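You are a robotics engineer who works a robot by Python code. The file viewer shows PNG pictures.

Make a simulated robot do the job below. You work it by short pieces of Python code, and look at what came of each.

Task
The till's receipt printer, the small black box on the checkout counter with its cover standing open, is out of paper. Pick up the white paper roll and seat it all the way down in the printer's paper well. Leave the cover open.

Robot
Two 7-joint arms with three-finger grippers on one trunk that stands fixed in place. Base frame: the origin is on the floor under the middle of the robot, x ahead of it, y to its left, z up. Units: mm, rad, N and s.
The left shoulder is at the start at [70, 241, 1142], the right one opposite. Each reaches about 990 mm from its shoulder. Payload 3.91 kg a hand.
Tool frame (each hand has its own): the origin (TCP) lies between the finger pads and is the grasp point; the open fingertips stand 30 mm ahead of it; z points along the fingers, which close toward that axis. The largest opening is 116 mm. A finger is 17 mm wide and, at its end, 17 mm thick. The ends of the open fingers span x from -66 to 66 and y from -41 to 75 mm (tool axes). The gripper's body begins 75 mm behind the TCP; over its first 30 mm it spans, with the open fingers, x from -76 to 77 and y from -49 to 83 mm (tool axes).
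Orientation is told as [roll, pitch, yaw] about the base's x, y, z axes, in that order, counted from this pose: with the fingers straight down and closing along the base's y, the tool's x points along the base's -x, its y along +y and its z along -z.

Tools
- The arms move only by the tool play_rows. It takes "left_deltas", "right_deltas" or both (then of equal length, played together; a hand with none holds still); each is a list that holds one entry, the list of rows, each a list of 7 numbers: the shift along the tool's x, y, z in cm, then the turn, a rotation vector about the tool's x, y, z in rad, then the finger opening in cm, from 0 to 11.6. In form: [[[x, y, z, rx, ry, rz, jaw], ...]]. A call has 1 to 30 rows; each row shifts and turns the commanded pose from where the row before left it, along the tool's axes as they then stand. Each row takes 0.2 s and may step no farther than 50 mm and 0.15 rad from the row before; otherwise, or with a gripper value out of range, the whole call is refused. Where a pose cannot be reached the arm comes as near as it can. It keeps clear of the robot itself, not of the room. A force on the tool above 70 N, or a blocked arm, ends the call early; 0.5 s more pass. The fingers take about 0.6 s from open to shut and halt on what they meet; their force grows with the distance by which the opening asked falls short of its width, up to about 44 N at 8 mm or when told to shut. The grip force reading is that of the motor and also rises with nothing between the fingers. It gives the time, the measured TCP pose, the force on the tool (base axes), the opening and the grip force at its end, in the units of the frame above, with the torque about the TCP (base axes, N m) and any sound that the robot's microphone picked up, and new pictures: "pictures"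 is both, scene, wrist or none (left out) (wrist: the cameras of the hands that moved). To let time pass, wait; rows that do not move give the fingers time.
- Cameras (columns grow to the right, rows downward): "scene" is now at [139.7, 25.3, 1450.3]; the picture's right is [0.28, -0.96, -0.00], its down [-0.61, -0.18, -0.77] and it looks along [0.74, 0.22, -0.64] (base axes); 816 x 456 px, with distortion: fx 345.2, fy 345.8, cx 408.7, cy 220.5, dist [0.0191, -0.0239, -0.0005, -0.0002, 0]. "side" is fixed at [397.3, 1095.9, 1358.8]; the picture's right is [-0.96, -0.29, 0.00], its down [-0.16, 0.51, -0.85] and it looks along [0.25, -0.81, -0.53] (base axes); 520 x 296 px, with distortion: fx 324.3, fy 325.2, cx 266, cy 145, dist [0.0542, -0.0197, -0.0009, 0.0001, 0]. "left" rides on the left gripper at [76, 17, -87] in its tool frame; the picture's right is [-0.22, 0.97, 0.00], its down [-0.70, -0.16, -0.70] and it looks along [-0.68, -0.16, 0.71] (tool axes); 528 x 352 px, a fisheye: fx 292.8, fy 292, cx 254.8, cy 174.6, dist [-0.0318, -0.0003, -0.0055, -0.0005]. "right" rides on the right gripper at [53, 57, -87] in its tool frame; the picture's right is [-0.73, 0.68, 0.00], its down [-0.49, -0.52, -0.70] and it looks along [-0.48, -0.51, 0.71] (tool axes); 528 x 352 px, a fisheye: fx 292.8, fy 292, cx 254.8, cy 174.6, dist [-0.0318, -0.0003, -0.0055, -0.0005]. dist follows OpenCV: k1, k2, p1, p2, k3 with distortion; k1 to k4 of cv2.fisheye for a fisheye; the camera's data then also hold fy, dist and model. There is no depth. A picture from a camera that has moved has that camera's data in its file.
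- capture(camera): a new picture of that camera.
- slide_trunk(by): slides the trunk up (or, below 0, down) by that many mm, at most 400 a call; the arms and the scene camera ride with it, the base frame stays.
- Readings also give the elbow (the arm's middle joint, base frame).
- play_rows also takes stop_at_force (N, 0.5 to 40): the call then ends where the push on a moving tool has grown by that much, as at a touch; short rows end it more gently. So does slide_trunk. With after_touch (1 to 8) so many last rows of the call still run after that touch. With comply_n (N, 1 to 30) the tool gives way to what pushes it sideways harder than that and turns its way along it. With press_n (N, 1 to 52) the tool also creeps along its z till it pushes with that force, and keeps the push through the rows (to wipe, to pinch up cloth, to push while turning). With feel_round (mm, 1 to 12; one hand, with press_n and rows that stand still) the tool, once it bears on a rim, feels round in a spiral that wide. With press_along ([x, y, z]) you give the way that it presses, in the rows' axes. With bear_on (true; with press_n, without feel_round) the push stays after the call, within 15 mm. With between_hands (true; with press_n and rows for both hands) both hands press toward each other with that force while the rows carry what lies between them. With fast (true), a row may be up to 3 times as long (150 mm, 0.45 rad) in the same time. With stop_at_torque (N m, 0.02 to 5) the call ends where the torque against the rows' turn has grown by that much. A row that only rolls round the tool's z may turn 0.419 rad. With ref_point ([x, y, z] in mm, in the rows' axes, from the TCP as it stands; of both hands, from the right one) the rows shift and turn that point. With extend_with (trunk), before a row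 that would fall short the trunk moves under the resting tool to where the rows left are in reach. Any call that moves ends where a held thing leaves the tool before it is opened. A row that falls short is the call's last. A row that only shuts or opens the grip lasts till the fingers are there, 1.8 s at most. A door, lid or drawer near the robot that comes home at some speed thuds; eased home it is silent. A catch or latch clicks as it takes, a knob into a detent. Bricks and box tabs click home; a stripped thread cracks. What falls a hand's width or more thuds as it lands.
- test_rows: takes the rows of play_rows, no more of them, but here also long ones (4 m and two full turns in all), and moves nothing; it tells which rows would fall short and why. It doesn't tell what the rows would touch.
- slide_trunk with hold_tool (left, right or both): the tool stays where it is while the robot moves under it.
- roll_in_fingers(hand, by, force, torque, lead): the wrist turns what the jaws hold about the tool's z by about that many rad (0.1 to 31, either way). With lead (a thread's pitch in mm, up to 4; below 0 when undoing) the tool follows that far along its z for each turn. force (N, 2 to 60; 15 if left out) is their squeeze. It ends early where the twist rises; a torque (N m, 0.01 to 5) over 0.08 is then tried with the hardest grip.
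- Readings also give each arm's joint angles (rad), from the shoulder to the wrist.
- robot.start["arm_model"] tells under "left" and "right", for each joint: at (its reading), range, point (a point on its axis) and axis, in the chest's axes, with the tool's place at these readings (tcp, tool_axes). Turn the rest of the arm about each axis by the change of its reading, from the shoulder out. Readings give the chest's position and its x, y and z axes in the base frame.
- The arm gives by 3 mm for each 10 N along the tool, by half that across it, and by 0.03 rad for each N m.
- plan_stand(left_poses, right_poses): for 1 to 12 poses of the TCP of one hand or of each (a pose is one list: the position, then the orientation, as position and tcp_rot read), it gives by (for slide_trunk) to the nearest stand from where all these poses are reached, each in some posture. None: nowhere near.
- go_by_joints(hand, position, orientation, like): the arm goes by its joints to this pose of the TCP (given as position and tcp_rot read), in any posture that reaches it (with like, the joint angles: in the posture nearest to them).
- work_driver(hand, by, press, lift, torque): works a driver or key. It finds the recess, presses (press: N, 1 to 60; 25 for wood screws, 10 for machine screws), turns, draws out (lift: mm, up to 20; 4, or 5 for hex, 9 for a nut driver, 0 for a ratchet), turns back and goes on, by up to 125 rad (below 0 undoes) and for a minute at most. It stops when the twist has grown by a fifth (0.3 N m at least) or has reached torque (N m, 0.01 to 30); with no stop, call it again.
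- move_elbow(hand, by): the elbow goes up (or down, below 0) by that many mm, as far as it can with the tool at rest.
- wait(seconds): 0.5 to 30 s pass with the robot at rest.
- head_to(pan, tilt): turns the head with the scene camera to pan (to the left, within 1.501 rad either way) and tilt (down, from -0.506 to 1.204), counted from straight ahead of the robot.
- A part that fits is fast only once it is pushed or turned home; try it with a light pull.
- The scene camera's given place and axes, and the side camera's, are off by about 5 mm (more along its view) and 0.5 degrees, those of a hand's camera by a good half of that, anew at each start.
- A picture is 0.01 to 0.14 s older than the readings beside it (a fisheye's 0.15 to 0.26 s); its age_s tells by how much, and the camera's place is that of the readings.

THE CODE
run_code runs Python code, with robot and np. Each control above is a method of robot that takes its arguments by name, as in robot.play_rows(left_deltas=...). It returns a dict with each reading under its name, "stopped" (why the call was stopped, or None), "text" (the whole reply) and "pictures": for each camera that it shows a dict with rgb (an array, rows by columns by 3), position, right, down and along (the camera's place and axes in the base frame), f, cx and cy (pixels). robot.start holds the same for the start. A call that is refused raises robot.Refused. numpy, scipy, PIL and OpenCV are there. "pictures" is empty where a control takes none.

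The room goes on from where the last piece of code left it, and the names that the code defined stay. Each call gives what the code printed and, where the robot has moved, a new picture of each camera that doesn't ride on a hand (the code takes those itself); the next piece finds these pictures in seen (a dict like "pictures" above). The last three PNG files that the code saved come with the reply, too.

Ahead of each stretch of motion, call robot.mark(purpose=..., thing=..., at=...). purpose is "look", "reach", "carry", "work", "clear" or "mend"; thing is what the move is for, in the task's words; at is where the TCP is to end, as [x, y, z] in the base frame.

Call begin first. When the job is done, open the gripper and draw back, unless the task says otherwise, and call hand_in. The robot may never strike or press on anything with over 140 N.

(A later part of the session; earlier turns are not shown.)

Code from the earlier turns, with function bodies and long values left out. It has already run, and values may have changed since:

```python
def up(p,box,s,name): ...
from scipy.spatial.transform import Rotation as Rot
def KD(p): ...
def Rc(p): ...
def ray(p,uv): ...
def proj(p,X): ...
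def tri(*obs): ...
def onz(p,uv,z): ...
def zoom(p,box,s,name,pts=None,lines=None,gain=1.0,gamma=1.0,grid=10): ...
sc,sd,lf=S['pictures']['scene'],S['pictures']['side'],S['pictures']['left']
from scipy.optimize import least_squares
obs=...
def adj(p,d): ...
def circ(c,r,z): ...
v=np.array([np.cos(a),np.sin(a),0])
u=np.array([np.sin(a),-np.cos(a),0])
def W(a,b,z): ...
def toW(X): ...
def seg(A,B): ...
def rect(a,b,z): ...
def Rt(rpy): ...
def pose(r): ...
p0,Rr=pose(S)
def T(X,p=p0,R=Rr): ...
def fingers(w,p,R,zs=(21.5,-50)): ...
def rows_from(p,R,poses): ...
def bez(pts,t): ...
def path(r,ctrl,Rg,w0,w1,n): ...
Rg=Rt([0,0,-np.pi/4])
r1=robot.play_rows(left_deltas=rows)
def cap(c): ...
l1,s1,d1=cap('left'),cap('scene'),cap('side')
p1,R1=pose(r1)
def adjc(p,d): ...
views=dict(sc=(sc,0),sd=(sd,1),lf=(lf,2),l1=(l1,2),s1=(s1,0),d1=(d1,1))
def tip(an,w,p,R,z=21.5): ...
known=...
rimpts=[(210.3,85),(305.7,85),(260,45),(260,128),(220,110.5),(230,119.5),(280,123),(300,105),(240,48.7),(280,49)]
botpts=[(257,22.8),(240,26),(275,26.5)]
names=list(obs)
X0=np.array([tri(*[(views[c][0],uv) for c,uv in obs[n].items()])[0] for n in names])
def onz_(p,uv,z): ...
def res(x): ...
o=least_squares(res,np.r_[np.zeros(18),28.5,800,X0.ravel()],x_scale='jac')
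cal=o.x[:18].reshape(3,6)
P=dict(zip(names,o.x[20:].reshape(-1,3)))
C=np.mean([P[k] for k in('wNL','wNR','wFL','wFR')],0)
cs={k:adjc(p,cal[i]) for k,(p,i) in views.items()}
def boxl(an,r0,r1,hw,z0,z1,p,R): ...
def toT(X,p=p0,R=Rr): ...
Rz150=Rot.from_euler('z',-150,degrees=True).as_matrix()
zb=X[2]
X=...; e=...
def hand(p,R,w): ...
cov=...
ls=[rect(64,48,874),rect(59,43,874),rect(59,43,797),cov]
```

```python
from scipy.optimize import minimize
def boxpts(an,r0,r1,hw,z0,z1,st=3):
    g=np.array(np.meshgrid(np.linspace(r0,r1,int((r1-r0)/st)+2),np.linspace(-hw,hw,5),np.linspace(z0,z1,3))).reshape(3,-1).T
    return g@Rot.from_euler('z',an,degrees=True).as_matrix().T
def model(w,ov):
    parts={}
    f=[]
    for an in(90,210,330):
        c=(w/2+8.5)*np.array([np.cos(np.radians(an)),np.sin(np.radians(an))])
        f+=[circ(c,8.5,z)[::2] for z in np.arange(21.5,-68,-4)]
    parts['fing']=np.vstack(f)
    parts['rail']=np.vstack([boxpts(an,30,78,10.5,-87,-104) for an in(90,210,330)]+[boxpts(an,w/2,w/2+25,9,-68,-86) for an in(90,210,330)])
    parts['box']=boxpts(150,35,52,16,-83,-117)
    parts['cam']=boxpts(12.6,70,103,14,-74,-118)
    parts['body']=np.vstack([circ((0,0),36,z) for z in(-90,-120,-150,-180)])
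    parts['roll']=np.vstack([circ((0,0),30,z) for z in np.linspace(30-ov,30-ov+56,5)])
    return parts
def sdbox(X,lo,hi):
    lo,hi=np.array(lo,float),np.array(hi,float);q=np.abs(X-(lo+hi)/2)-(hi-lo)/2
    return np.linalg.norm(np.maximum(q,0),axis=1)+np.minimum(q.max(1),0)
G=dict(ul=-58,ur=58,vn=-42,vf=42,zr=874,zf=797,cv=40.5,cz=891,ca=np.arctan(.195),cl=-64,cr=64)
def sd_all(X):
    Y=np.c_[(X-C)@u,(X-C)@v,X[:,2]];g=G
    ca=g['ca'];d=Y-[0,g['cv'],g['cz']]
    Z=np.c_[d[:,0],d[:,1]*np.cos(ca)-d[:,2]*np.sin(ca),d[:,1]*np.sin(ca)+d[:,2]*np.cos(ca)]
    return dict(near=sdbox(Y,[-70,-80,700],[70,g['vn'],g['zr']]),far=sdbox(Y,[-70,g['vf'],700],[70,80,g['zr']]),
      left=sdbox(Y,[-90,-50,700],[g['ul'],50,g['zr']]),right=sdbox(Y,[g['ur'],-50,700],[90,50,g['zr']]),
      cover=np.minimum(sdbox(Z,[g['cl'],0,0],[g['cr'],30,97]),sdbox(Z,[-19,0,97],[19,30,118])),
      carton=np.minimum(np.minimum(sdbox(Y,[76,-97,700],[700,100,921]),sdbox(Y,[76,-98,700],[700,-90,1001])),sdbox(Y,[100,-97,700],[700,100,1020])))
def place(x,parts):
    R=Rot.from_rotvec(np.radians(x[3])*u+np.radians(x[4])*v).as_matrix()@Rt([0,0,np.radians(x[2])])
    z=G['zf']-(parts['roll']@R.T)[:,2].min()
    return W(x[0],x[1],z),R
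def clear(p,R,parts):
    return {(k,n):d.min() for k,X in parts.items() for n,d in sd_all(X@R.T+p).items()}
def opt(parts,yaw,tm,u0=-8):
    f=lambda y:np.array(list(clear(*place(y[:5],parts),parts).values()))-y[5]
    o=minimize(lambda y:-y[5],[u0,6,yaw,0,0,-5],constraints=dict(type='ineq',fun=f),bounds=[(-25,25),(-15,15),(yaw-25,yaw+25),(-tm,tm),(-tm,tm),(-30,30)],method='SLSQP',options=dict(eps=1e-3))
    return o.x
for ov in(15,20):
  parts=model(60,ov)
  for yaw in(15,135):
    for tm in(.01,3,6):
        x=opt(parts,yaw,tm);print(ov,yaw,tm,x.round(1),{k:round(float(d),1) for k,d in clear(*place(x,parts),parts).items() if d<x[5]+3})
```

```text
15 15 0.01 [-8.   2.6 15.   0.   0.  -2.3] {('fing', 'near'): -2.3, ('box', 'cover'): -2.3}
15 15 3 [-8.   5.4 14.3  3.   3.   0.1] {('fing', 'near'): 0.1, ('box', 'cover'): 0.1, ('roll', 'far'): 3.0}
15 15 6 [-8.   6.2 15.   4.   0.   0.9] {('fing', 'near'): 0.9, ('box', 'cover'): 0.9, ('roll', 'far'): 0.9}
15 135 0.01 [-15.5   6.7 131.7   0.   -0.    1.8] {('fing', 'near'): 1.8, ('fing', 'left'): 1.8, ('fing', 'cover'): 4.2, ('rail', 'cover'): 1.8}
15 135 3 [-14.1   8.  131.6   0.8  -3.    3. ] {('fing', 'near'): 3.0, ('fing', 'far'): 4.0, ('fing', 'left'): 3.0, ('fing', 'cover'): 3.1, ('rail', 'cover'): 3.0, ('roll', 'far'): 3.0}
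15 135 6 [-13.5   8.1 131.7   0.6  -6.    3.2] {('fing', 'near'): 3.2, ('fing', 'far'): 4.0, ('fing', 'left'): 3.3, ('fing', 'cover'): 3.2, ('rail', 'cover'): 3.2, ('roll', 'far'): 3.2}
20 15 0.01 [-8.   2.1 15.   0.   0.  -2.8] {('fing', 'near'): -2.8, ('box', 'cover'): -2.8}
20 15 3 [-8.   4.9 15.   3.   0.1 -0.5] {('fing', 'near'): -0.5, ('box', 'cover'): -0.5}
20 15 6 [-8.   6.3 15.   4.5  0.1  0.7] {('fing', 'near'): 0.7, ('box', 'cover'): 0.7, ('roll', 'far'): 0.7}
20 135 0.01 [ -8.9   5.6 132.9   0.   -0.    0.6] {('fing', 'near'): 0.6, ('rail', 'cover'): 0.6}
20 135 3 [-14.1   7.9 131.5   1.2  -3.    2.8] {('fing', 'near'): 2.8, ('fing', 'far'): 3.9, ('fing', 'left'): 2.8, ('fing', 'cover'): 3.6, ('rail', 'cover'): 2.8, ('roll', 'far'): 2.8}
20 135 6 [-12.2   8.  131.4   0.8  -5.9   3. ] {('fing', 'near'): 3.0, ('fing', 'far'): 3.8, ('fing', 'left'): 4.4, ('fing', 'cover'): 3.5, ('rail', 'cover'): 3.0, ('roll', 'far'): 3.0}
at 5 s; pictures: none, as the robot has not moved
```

```python
g=np.array([755.2,195.8,858.])
robot.mark(purpose='reach',thing='white paper roll',at=g.tolist())
rows,out=path(r1,[[g[0],g[1],905],[g[0],g[1],890],g],Rg,82,82,7)
r2=robot.play_rows(left_deltas=rows)
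print(r2['left_position'],r2['left_tcp_rot'],r2['left_contact_force'],r2['stopped'])
l2=cap('left')
ls=[circ(P['roll'],30,P['roll'][2]),circ(P['roll'],30,791.5)]
zoom(adjc(l2,cal[2]),(0,0,528,352),2,'a.png',lines=ls,grid=0)
if not r2['stopped'] and np.linalg.norm(r2['left_contact_force'])<3 and np.linalg.norm(np.array(r2['left_position'])-g)<4:
    r3=robot.play_rows(left_deltas=[[[0,0,0,0,0,0,5.3]]]);print(r3['text'])
    l3=cap('left');zoom(adjc(l3,cal[2]),(0,0,528,352),2,'b.png',lines=ls,grid=0)
    d3=cap('side');zoom(adjc(d3,cal[1]),(205,70,275,150),10,'c.png',lines=ls,grid=0)
```

```text
[754.8, 196.3, 858.2] [-0.005, -0.001, -0.783] [0.4, 0.3, 0.1] None
time: 7.2
left_position: [754.7, 196.4, 858.3]
left_tcp_rot: [-0.005, 0.001, -0.783]
left_contact_force: [0.1, -0.4, 0.0]
left_mean force: [-0.21, 0.17, 0.1]
left_torque: [0.01, 0.03, 0.03]
left_width: 52.7
left_finger_force: 0.1
left_joint angles: [2.039, -0.202, -0.208, 1.089, 0.653, -1.154, -0.574]
left_elbow: [406.7, 171.1, 1277.9]
right_position: [625.6, -382.8, 1024.0]
right_tcp_rot: [-0.001, 0.003, 0.0]
right_contact_force: [0.0, -0.2, -0.1]
right_mean force: [0.28, 0.05, -0.17]
right_torque: [-0.02, 0.02, 0.0]
right_width: 115.9
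right_finger_force: 0.0
right_joint angles: [2.585, 0.075, -0.269, 1.592, 0.412, -1.164, 0.0]
right_elbow: [291.2, -280.0, 1439.1]
left joints allow a turn about the tool's z of: [3.142, -2.618]
trunk travel left (down, up): [-679.0, 161.0]
chest position: [5.4, -0.8, 1140.6]
chest axes: [[1.0, 0.0, -0.0048], [0.0, 1.0, 0.0007], [0.0048, -0.0007, 1.0]]
head pan, tilt: [0.283, 0.689]
at 7 s; pictures: scene, side, a.png, b.png, c.png
```

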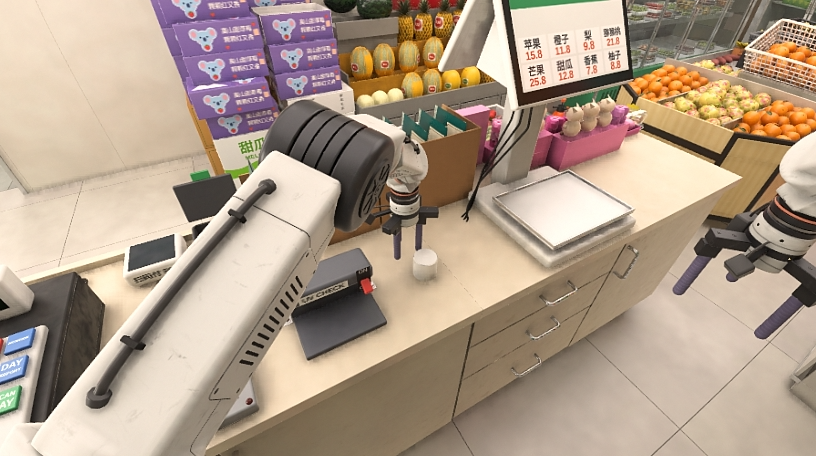

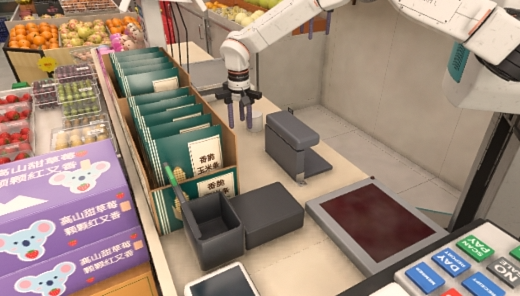

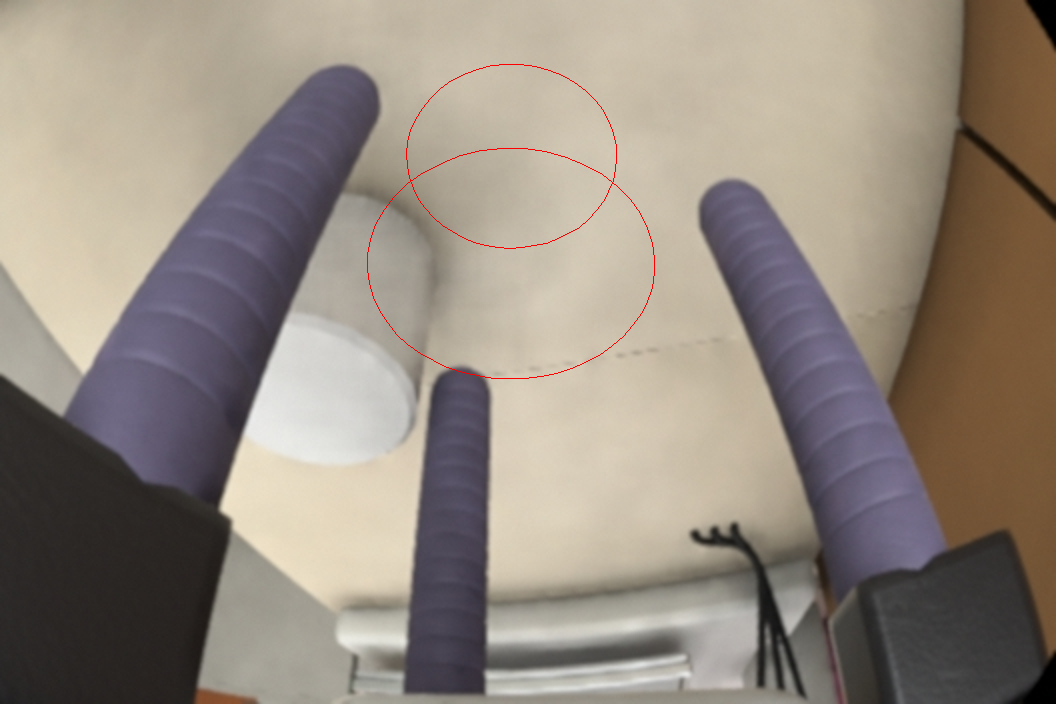

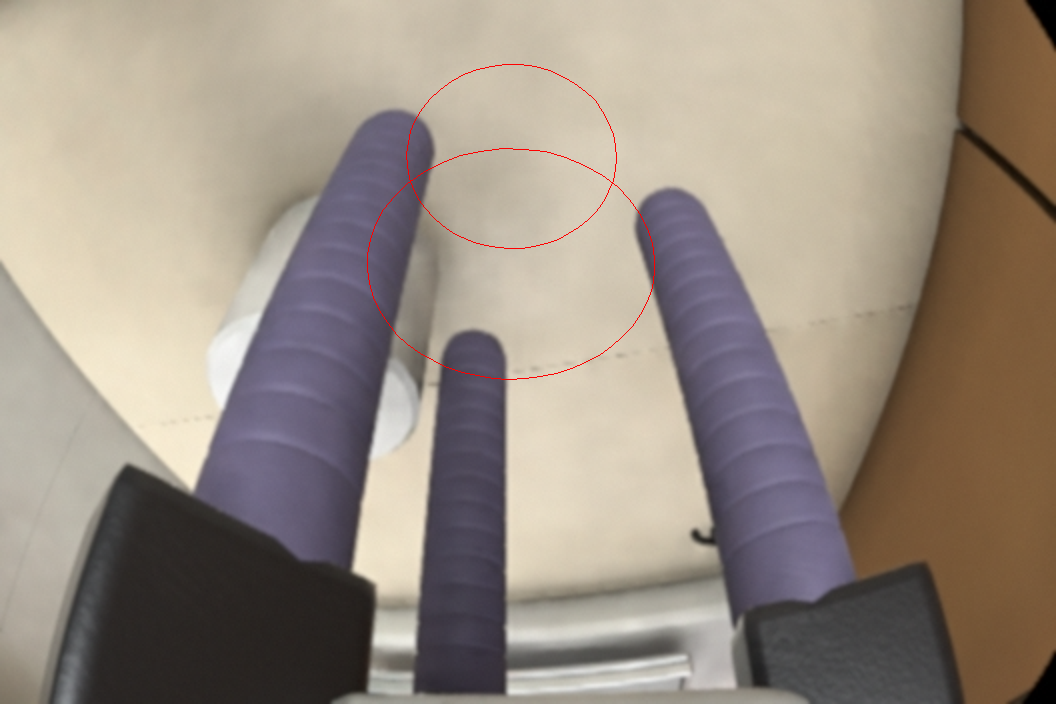

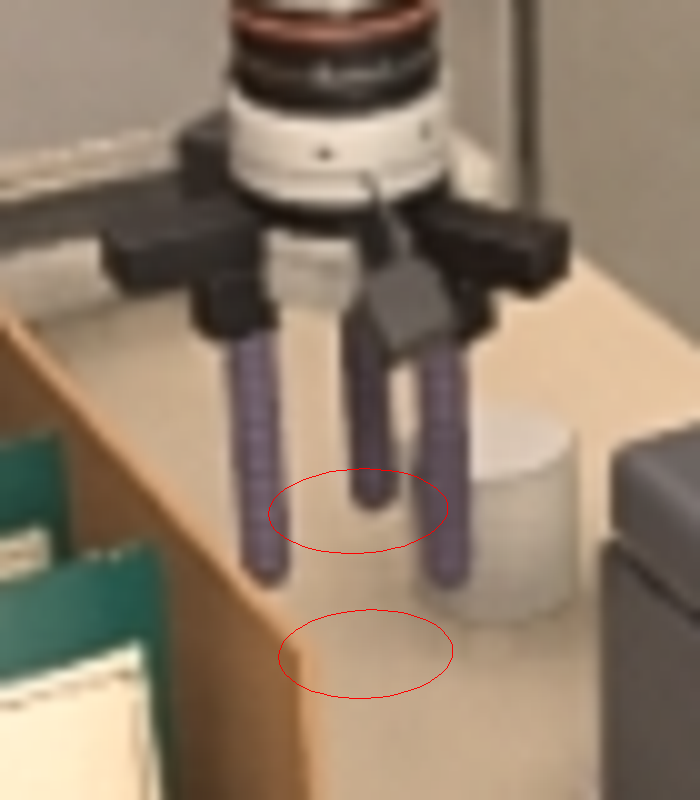

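```python
print(r2['text'])
s3=adjc(cap('scene'),cal[0]);d3=adjc(cap('side'),cal[1]);l3=adjc(cap('left'),cal[2]);l2c=adjc(l2,cal[2])
pts=[(208.5,203),(200,221),(166,232),(135,225),(175,168),(195,182)]
Q=np.array([onz_(l2c,q,847) for q in pts]+[onz_(l3,q,847) for q in[(103.5,183),(108,201),(209.3,203),(195,225)]])
f=least_squares(lambda x:np.linalg.norm(Q[:,:2]-x[:2],axis=1)-x[2],[740,130,30]);print(f.x,f.fun.round(1))
c2=f.x[:2]
ls=[circ(c2,30,847),circ(c2,30,791.5)]
zoom(l3,(60,60,300,280),4,'a.png',lines=ls,grid=0)
zoom(s3,(380,225,455,295),10,'b.png',lines=ls,grid=0)
zoom(l2c,(60,60,300,280),4,'c.png',lines=ls,grid=10)
p3,R3=pose(r3);print(toT([*c2,847],p3,R3))
```

```text
time: 6.5
left_position: [754.8, 196.3, 858.2]
left_tcp_rot: [-0.005, -0.001, -0.783]
left_contact_force: [0.4, 0.3, 0.1]
left_torque: [0.02, 0.0, -0.02]
left_width: 81.9
left_finger_force: 0.1
left_joint angles: [2.039, -0.201, -0.208, 1.089, 0.653, -1.154, -0.574]
left_elbow: [406.7, 171.1, 1277.9]
right_position: [625.4, -382.9, 1024.2]
right_tcp_rot: [-0.001, 0.003, 0.0]
right_contact_force: [-0.2, -0.3, -0.9]
right_torque: [-0.02, 0.01, -0.03]
right_width: 115.9
right_finger_force: 0.0
right_joint angles: [2.585, 0.075, -0.269, 1.592, 0.412, -1.164, 0.0]
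right_elbow: [291.2, -280.0, 1439.1]
left joints allow a turn about the tool's z of: [3.142, -2.618]
trunk travel left (down, up): [-679.0, 161.0]
chest position: [5.2, -0.8, 1140.6]
chest axes: [[1.0, 0.0, -0.0046], [0.0, 1.0, 0.0007], [0.0046, -0.0007, 1.0]]
head pan, tilt: [0.283, 0.689]
[730.63168124 133.30638508  29.46798668] [ 0.6 -0.8 -0.1  0.9 -0.2 -0.3 -0.2 -0.2  1.  -0.8]
[-27.4584531  -61.64166078  11.58089897]
at 7 s; pictures: a.png, b.png, c.png
```

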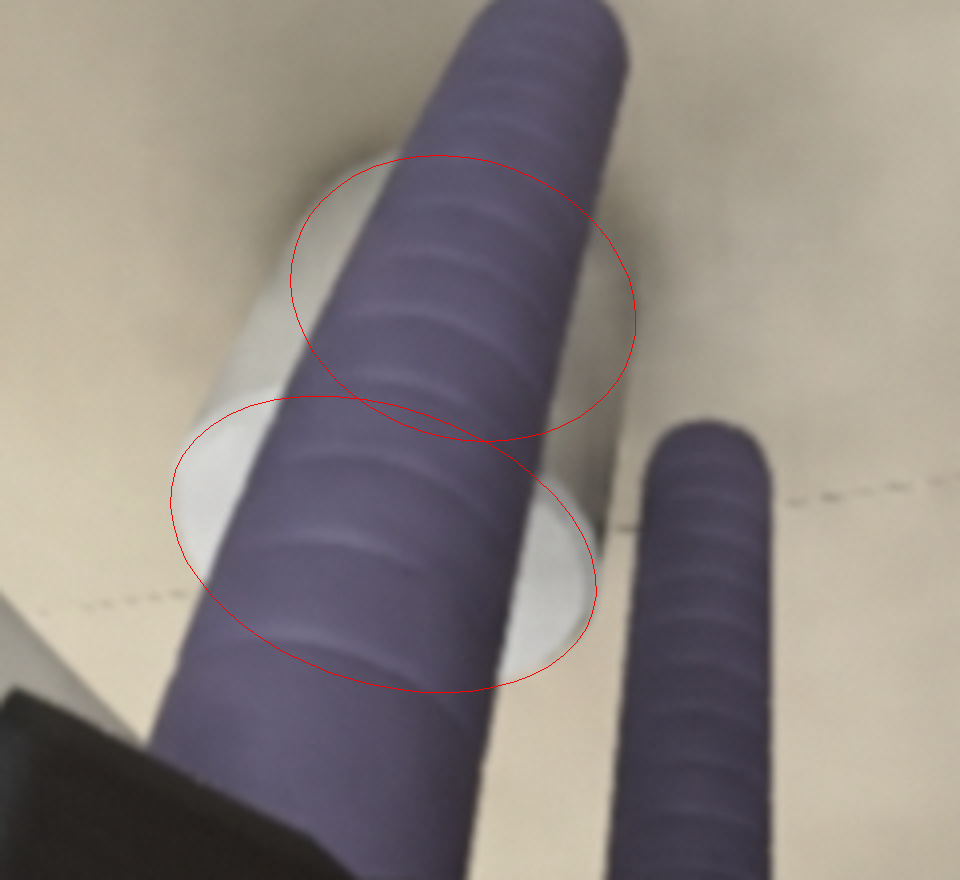

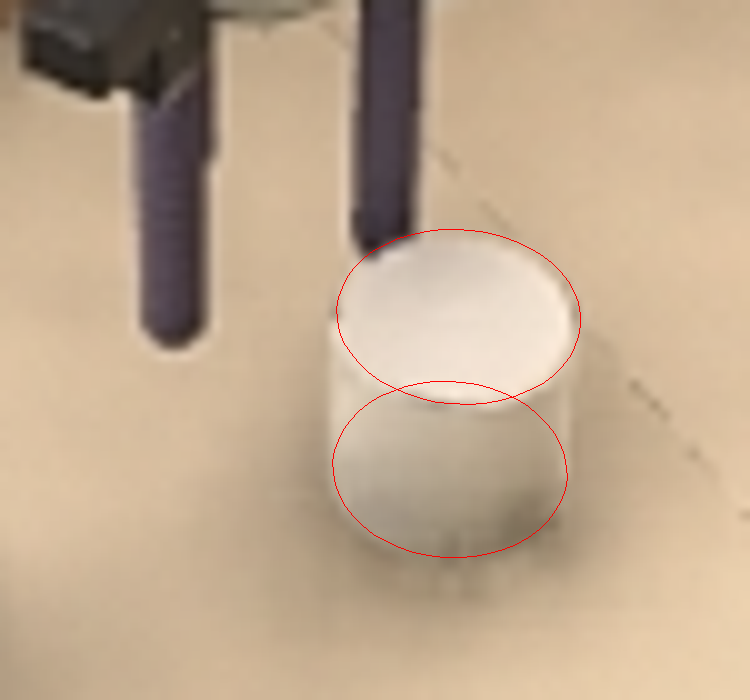

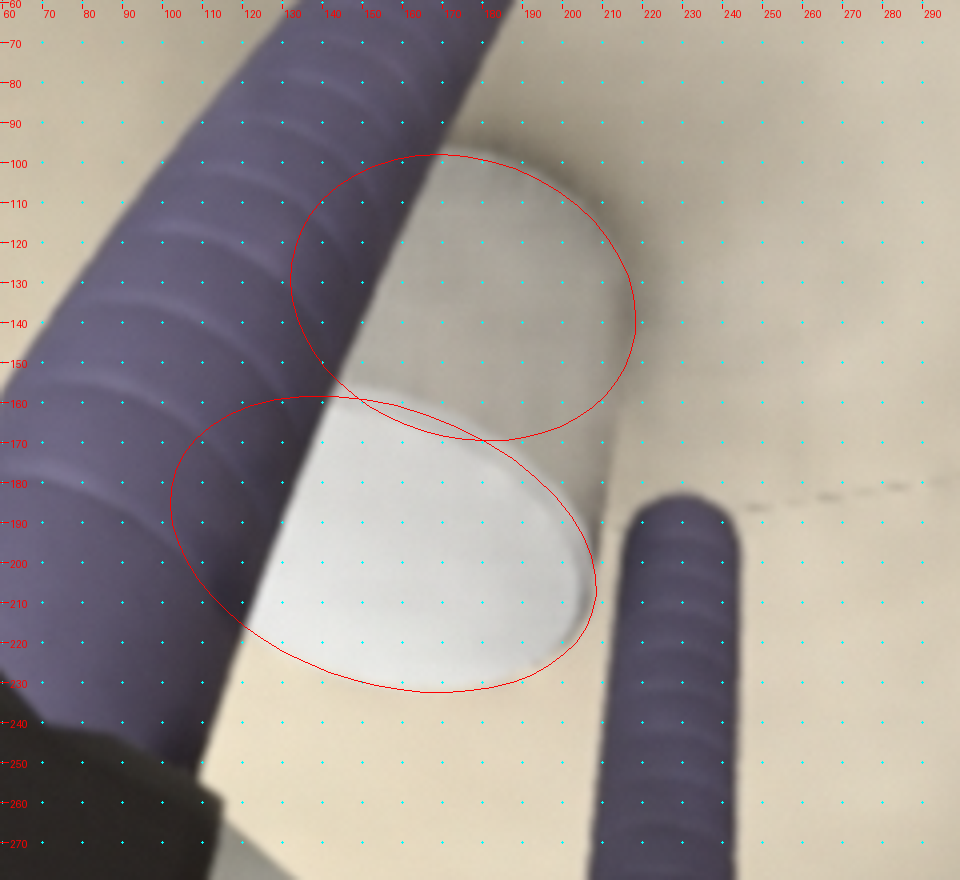

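```python
g=np.array([730.6,134.,858.])
robot.mark(purpose='mend',thing='white paper roll',at=g.tolist())
rows,out=path(r3,[[p3[0],p3[1],925],[p3[0],p3[1],905],[g[0],g[1],925],[g[0],g[1],890]],Rg,53,84,9)
for r_,o_ in zip(rows[0],out): r_[6]=8.4 if o_[0][2]>882 else 5.3
print(np.array([o_[0] for o_ in out]).round())
r4=robot.play_rows(left_deltas=rows)
print(r4['left_position'],r4['left_tcp_rot'],r4['left_contact_force'],r4['left_width'],r4['stopped'])
l4=cap('left')
ls=[circ(g,30,847),circ(g,30,791.5)]
zoom(adjc(l4,cal[2]),(130,10,400,220),4,'a.png',lines=ls,grid=10)
```

```text
[[755. 196. 862.]
 [755. 196. 872.]
 [754. 196. 888.]
 [752. 189. 906.]
 [745. 170. 912.]
 [738. 152. 910.]
 [732. 139. 903.]
 [731. 134. 894.]
 [731. 134. 890.]]
[730.5, 132.8, 891.6] [-0.005, 0.001, -0.782] [-0.1, -0.1, -0.1] 83.8 None
at 9 s; pictures: scene, side, a.png
```

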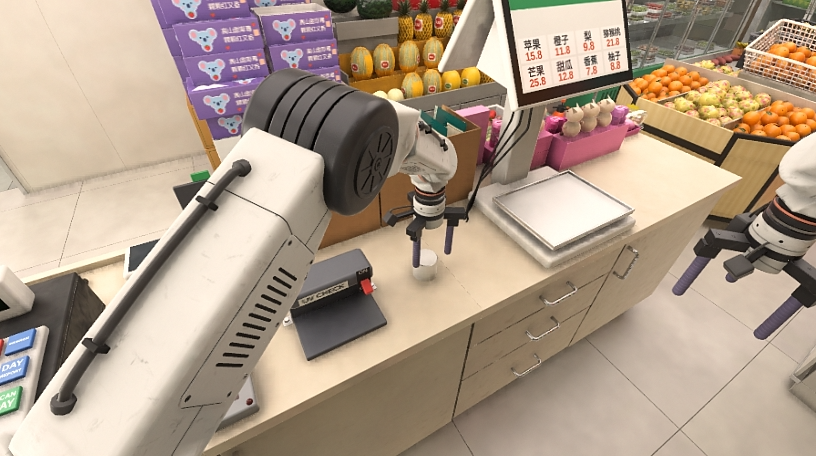

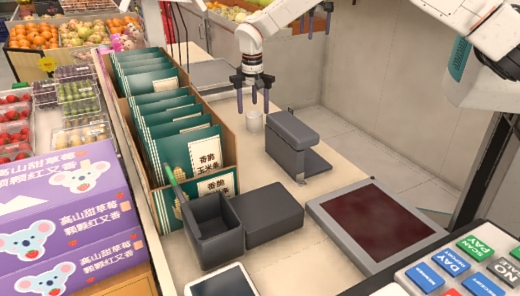

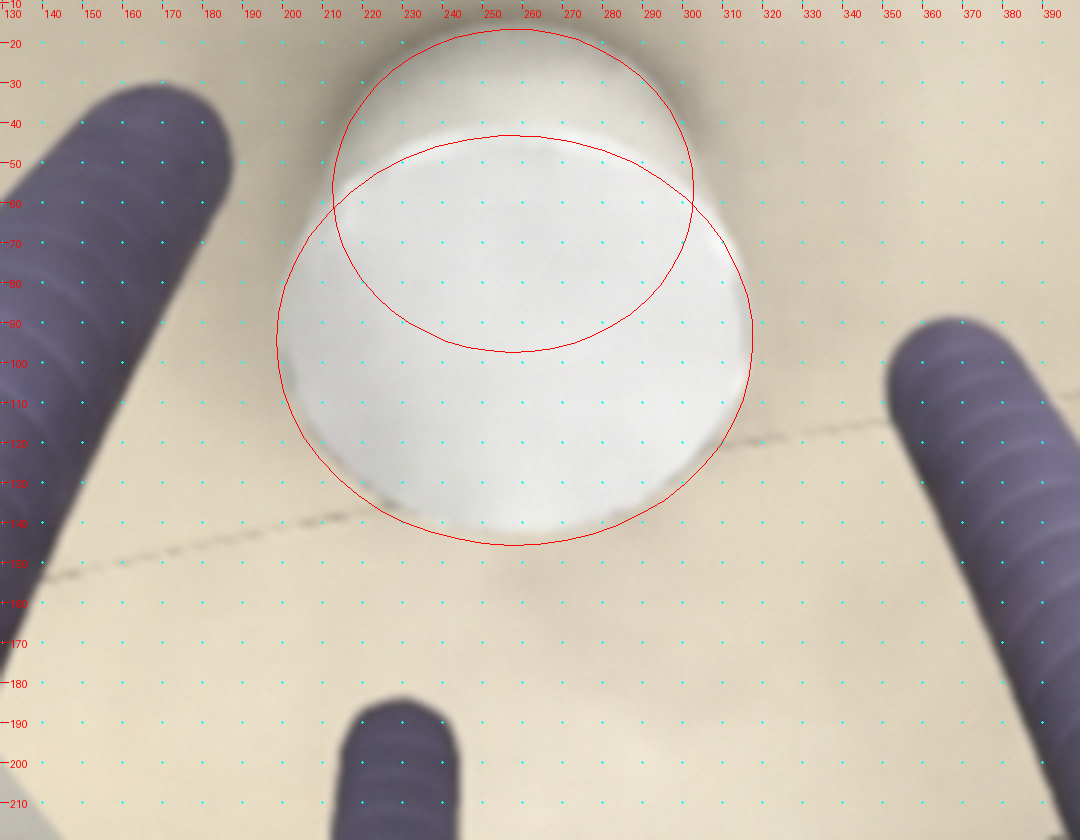

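```python
g=np.array([730.1,135.,858.])
robot.mark(purpose='reach',thing='white paper roll',at=g.tolist())
rows,out=path(r4,[g],Rg,84,84,5)
r5=robot.play_rows(left_deltas=rows)
print(r5['left_position'],r5['left_tcp_rot'],r5['left_contact_force'],r5['stopped'])
l5=cap('left');l5c=adjc(l5,cal[2])
q=proj(l5c,circ(g,22,847)[::5]).round().astype(int);px=np.array(l5['rgb'],float)[q[:,1],q[:,0]]
ratio=px[:,2]/px[:,0];print(ratio.round(2))
ls=[circ(g,30,847),circ(g,30,791.5)]
zoom(l5c,(130,10,400,220),4,'a.png',lines=ls)
if not r5['stopped'] and (np.abs(ratio-1)<.06).all():
    r6=robot.play_rows(left_deltas=[[[0,0,0,0,0,0,5.3]]]);print(r6['text'])
    l6=cap('left');zoom(adjc(l6,cal[2]),(130,10,400,220),4,'b.png',lines=ls)
    s6=cap('scene');zoom(adjc(s6,cal[0]),(385,205,465,295),10,'c.png',grid=5)
```

```text
[729.3, 136.6, 856.0] [0.002, -0.002, -0.79] [0.1, -0.5, -0.1] None
[0.99 0.99 1.   0.99 0.99 0.97 0.98 0.98 0.98 0.98]
time: 15.8
left_position: [729.3, 136.5, 856.1]
left_tcp_rot: [0.001, 0.002, -0.79]
left_contact_force: [0.0, 0.8, -0.2]
left_mean force: [-0.01, 0.08, 0.04]
left_torque: [0.0, 0.0, 0.02]
left_width: 58.9
left_finger_force: 25.9
left_joint angles: [2.103, -0.216, -0.035, 1.192, 0.459, -1.059, -0.443]
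left_elbow: [398.4, 163.0, 1297.5]
right_position: [625.7, -383.0, 1024.0]
right_tcp_rot: [-0.001, 0.003, 0.0]
right_contact_force: [-0.3, 0.4, 0.2]
right_mean force: [0.03, 0.06, 0.04]
right_torque: [0.0, -0.01, 0.01]
right_width: 115.9
right_finger_force: 0.1
right_joint angles: [2.583, 0.075, -0.269, 1.592, 0.412, -1.161, -0.002]
right_elbow: [293.6, -275.1, 1440.6]
left joints allow a turn about the tool's z of: [3.316, -1.222]
trunk travel left (down, up): [-679.0, 161.0]
chest position: [4.9, -0.8, 1142.7]
chest axes: [[1.0, 0.0, -0.0048], [0.0, 1.0, 0.0008], [0.0048, -0.0008, 1.0]]
head pan, tilt: [0.283, 0.689]
at 16 s; pictures: scene, side, a.png, b.png, c.png
```

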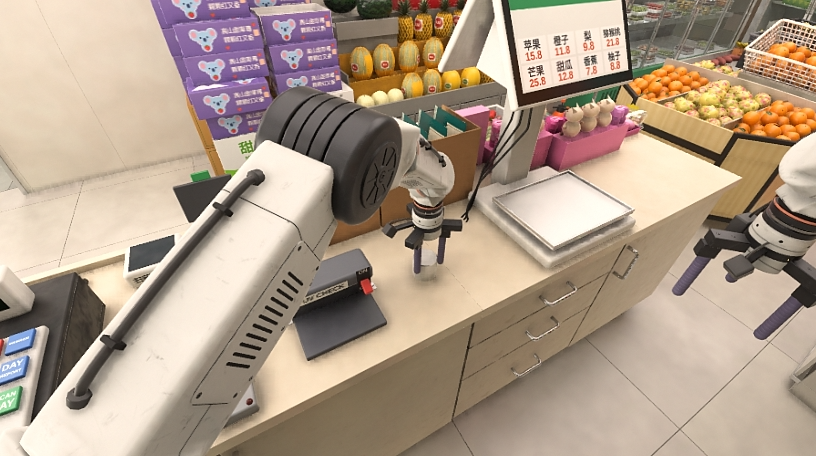

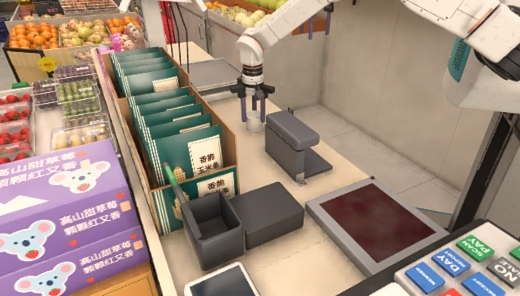

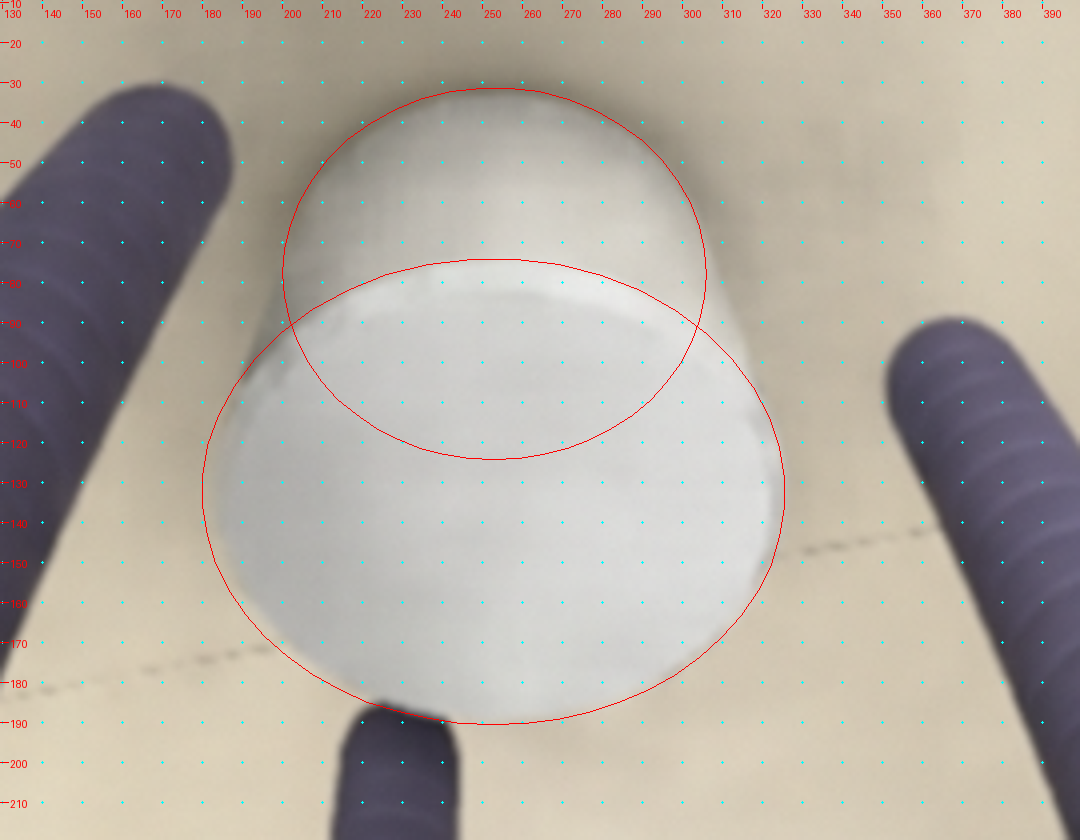

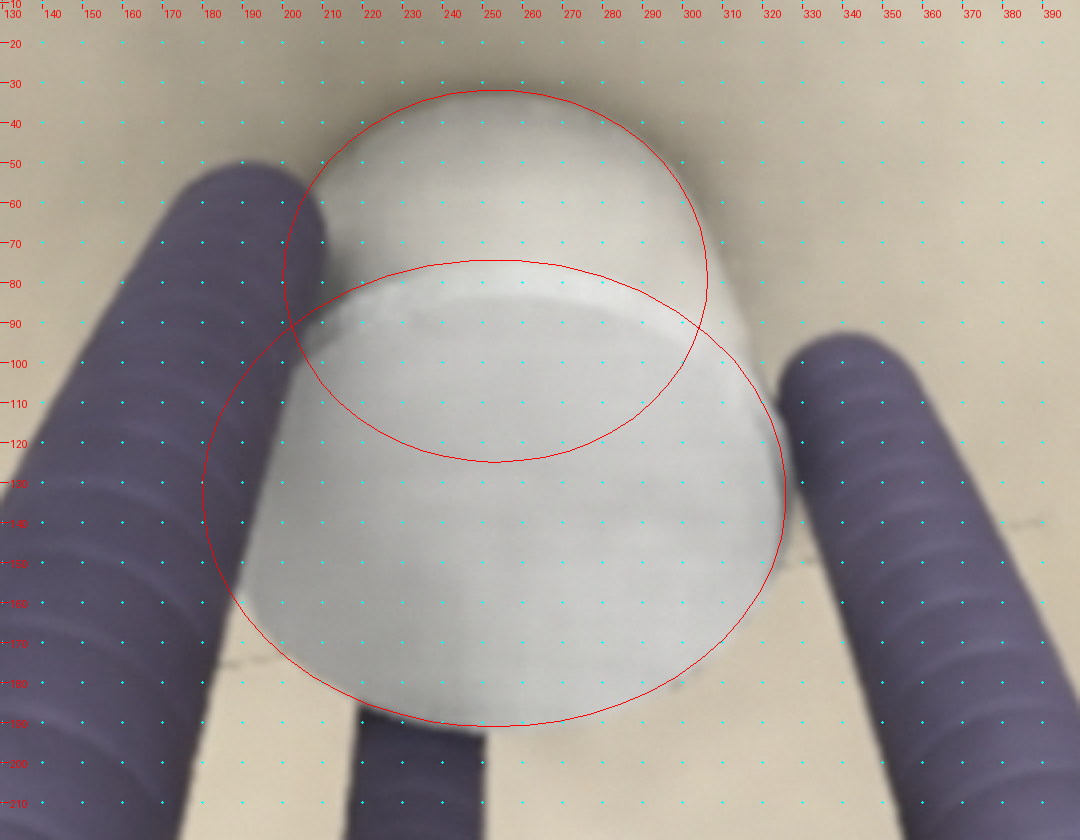

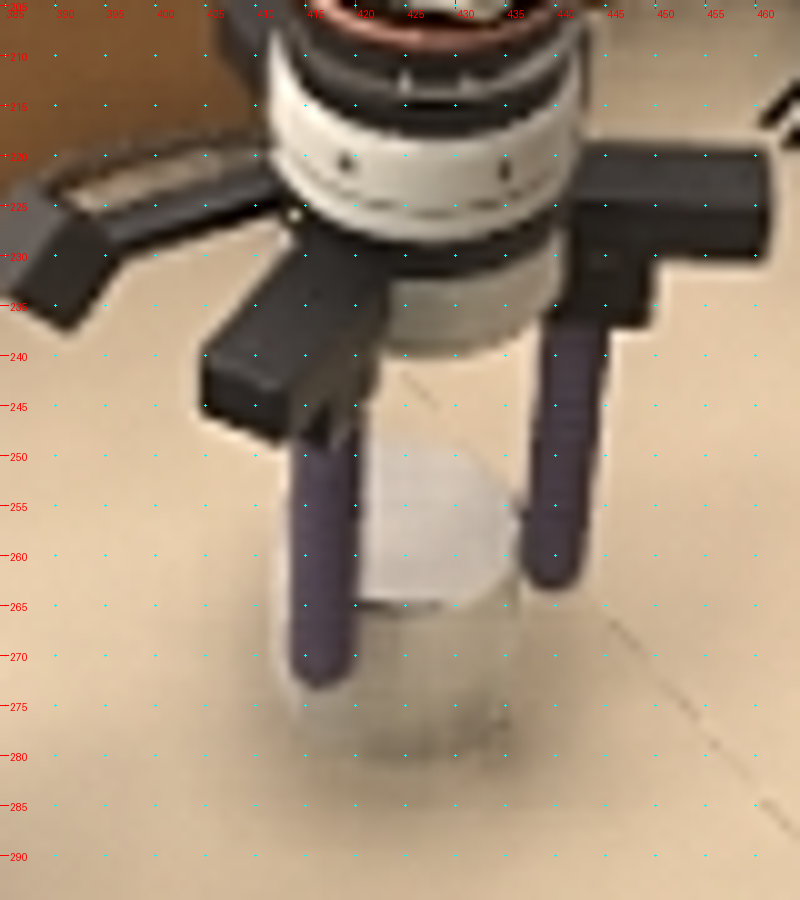

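```python
parts=model(59,21); parts['roll']=np.vstack([circ((0,0),30,z) for z in np.linspace(9,64.6,5)])
x=opt(parts,135,3);print(x.round(1))
def Rw(yaw,tu,tv): return Rot.from_rotvec(np.radians(tu)*u+np.radians(tv)*v).as_matrix()@Rt([0,0,np.radians(yaw)])
p6,R6=pose(r6);w6=toW(p6);print(w6)
hov=W(-17,1,962)
ctrl=[p6,W(w6[0],w6[1],1090),W(w6[0]-30,w6[1]+20,1060),W(0,-240,1030),W(-17,-90,1010),W(-17,0,1000),hov]
ts=np.linspace(0,1,600);X=np.array([bez(ctrl,t) for t in ts]);s=np.r_[0,np.cumsum(np.linalg.norm(np.diff(X,axis=0),axis=1))]
n=28
vel=np.minimum(1,np.minimum(np.arange(1,n+1)/4.5,np.arange(n,0,-1)/6.));e=np.cumsum(vel)/vel.sum()
out=[(bez(ctrl,np.interp(k*s[-1],s,ts)),Rw(-45.2+k*(131.5+45.2),1.2*k,-3*k),53) for k in e]
rows=rows_from(p6,R6,out)
print(np.linalg.norm(np.array(rows[0])[:,:3],axis=1).max(),np.linalg.norm(np.array(rows[0])[:,3:6],axis=1).max())
A=np.vstack(list(parts.values()))
for p,R,_ in out:
    c=clear(p,R,parts);k=min(c,key=c.get);Y=A@R.T+p;Y=np.c_[(Y-C)@u,(Y-C)@v,Y[:,2]]
    print(toW(p),k,round(c[k]),'uv',round(sdbox(Y,[70,-420,700],[295,-268,940]).min()))
print(robot.test_rows(left_deltas=rows)['text'])
pf,Rf=place(x,parts)
print(robot.test_rows(left_deltas=rows_from(p6,R6,out+[(pf,Rf,53)]))['text'])
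```

```text
[-14.3   7.6 131.5   1.3  -3.    3. ]
[ 418.8 -308.8  856.1]
3.0071439299086107 0.13002625083490515
[ 418.8 -308.8  862.8] ('rail', 'carton') 133 uv 20
[ 418.7 -308.7  876.1] ('rail', 'carton') 132 uv 22
[ 418.2 -308.5  896.2] ('rail', 'carton') 132 uv 36
[ 416.4 -307.8  922.9] ('rail', 'carton') 132 uv 59
[ 411.7 -306.3  952.5] ('rail', 'carton') 135 uv 86
[ 401.7 -303.4  980.6] ('rail', 'carton') 143 uv 77
[ 384.  -298.4 1004.2] ('rail', 'carton') 152 uv 60
[ 359.7 -291.5 1020.4] ('fing', 'carton') 159 uv 39
[ 332.5 -283.4 1030.1] ('fing', 'carton') 154 uv 26
[ 304.3 -274.3 1035.4] ('roll', 'carton') 146 uv 30
[ 276.  -264.6 1038. ] ('fing', 'carton') 135 uv 33
[ 247.9 -254.  1038.9] ('fing', 'carton') 121 uv 34
[ 220.1 -242.6 1038.4] ('fing', 'carton') 106 uv 33
[ 192.6 -230.3 1037.1] ('fing', 'carton') 91 uv 33
[ 165.8 -217.  1035. ] ('fing', 'carton') 76 uv 37
[ 139.5 -202.5 1032.4] ('fing', 'carton') 60 uv 45
[ 114.1 -186.8 1029.2] ('fing', 'carton') 43 uv 57
[  89.6 -169.7 1025.6] ('fing', 'carton') 25 uv 72
[  66.4 -151.1 1021.6] ('fing', 'carton') 12 uv 89
[  44.8 -130.6 1017.1] ('roll', 'carton') 13 uv 111
[  25.3 -108.3 1012. ] ('fing', 'carton') 11 uv 136
[   8.7  -83.9 1006.3] ('fing', 'carton') 21 uv 164
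[ -4.5 -57.8 999.4] ('fing', 'carton') 48 uv 191
[-12.1 -35.1 992.1] ('roll', 'cover') 51 uv 211
[-15.6 -17.  984.2] ('roll', 'cover') 31 uv 225
[-16.8  -5.  975.4] ('roll', 'cover') 18 uv 235
[-1.700e+01  2.000e-01  9.669e+02] ('roll', 'cover') 11 uv 236
[-17.   1. 962.] ('roll', 'cover') 9 uv 234
every row is in reach
every row is in reach
at 16 s; pictures: scene, side
```

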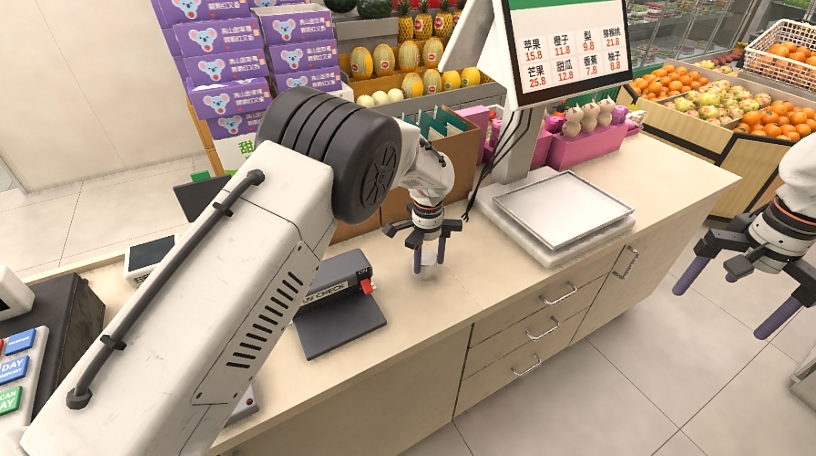

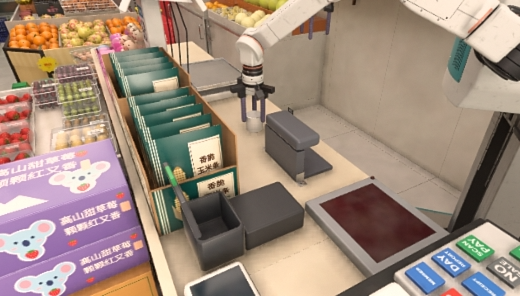

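```python
hov=W(-17,-1,962)
ctrl=[p6,W(w6[0],w6[1],1100),W(w6[0]-30,w6[1]+20,1060),W(-45,-290,1030),W(-30,-130,1015),W(-17,-1,1000),hov]
X=np.array([bez(ctrl,t) for t in ts]);s=np.r_[0,np.cumsum(np.linalg.norm(np.diff(X,axis=0),axis=1))]
out=[(bez(ctrl,np.interp(k*s[-1],s,ts)),Rw(-45.2+k*(131.5+45.2),1.2*k,-3*k),53) for k in e]
rows=rows_from(p6,R6,out)
cc=[min(d for k,d in clear(p,R,parts).items() if k[1]=='carton') for p,R,_ in out];print(min(cc))
t=robot.test_rows(left_deltas=rows)['text'];print(t)
assert min(cc)>22 and 'every row' in t
robot.mark(purpose='carry',thing='white paper roll',at=pf.round().tolist())
r7=robot.play_rows(left_deltas=rows);print(r7['text'])
l7,s7,d7=cap('left'),cap('scene'),cap('side')
p7,R7=pose(r7);print(toW(p7),Rot.from_matrix(R7@out[-1][1].T).as_rotvec())
def wl():
    g=G;c=lambda z:[W(g['ul'],g['vn'],z),W(g['ur'],g['vn'],z),W(g['ur'],g['vf'],z),W(g['ul'],g['vf'],z),W(g['ul'],g['vn'],z)]
    cl=lambda c:np.vstack([seg(c[i],c[i+1]) for i in range(4)])
    tv,tz=g['cv']+97*np.sin(g['ca']),g['cz']+97*np.cos(g['ca'])
    return [cl(c(g['zr'])),cl(c(g['zf'])),cl([W(g['cl'],g['cv'],g['cz']),W(g['cr'],g['cv'],g['cz']),W(g['cr'],tv,tz),W(g['cl'],tv,tz),W(g['cl'],g['cv'],g['cz'])])]
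zoom(adjc(l7,cal[2]),(60,0,460,300),3,'a.png',lines=wl(),gamma=.6,grid=20)
zoom(adjc(d7,cal[1]),(135,80,275,280),6,'b.png',lines=wl()+hand(p7,R7,59),gamma=.6,grid=0)
zoom(adjc(s7,cal[0]),(140,110,290,300),6,'c.png',lines=wl()+fingers(59,p7,R7,(21.5,)),gamma=.6,grid=0)
```

```text
27.72539219627163
every row is in reach
time: 22.6
left_position: [639.5, 661.5, 959.0]
left_tcp_rot: [-0.022, 0.058, 2.289]
left_contact_force: [-0.7, -0.3, -2.3]
left_torque: [-0.01, 0.03, 0.02]
left_width: 58.9
left_finger_force: 27.0
left_joint angles: [2.124, 0.346, -0.752, 0.998, 0.974, -1.407, 1.78]
left_elbow: [372.3, 387.0, 1299.8]
right_position: [626.0, -381.7, 1024.9]
right_tcp_rot: [-0.002, 0.003, 0.0]
right_contact_force: [-1.1, -0.2, 0.8]
right_torque: [-0.02, -0.02, 0.05]
right_width: 115.9
right_finger_force: 0.1
right_joint angles: [2.583, 0.075, -0.267, 1.59, 0.412, -1.164, 0.0]
right_elbow: [291.0, -274.2, 1439.7]
left joints allow a turn about the tool's z of: [5.411, -1.222]
trunk travel left (down, up): [-679.0, 161.0]
chest position: [5.6, 0.2, 1141.4]
chest axes: [[1.0, 0.0, -0.0046], [0.0, 1.0, -0.001], [0.0046, 0.001, 1.0]]
head pan, tilt: [0.283, 0.689]
[-15.9  -1.1 959. ] [-0.00667312 -0.00304292 -0.0056085 ]
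at 23 s; pictures: scene, side, a.png, b.png, c.png
```

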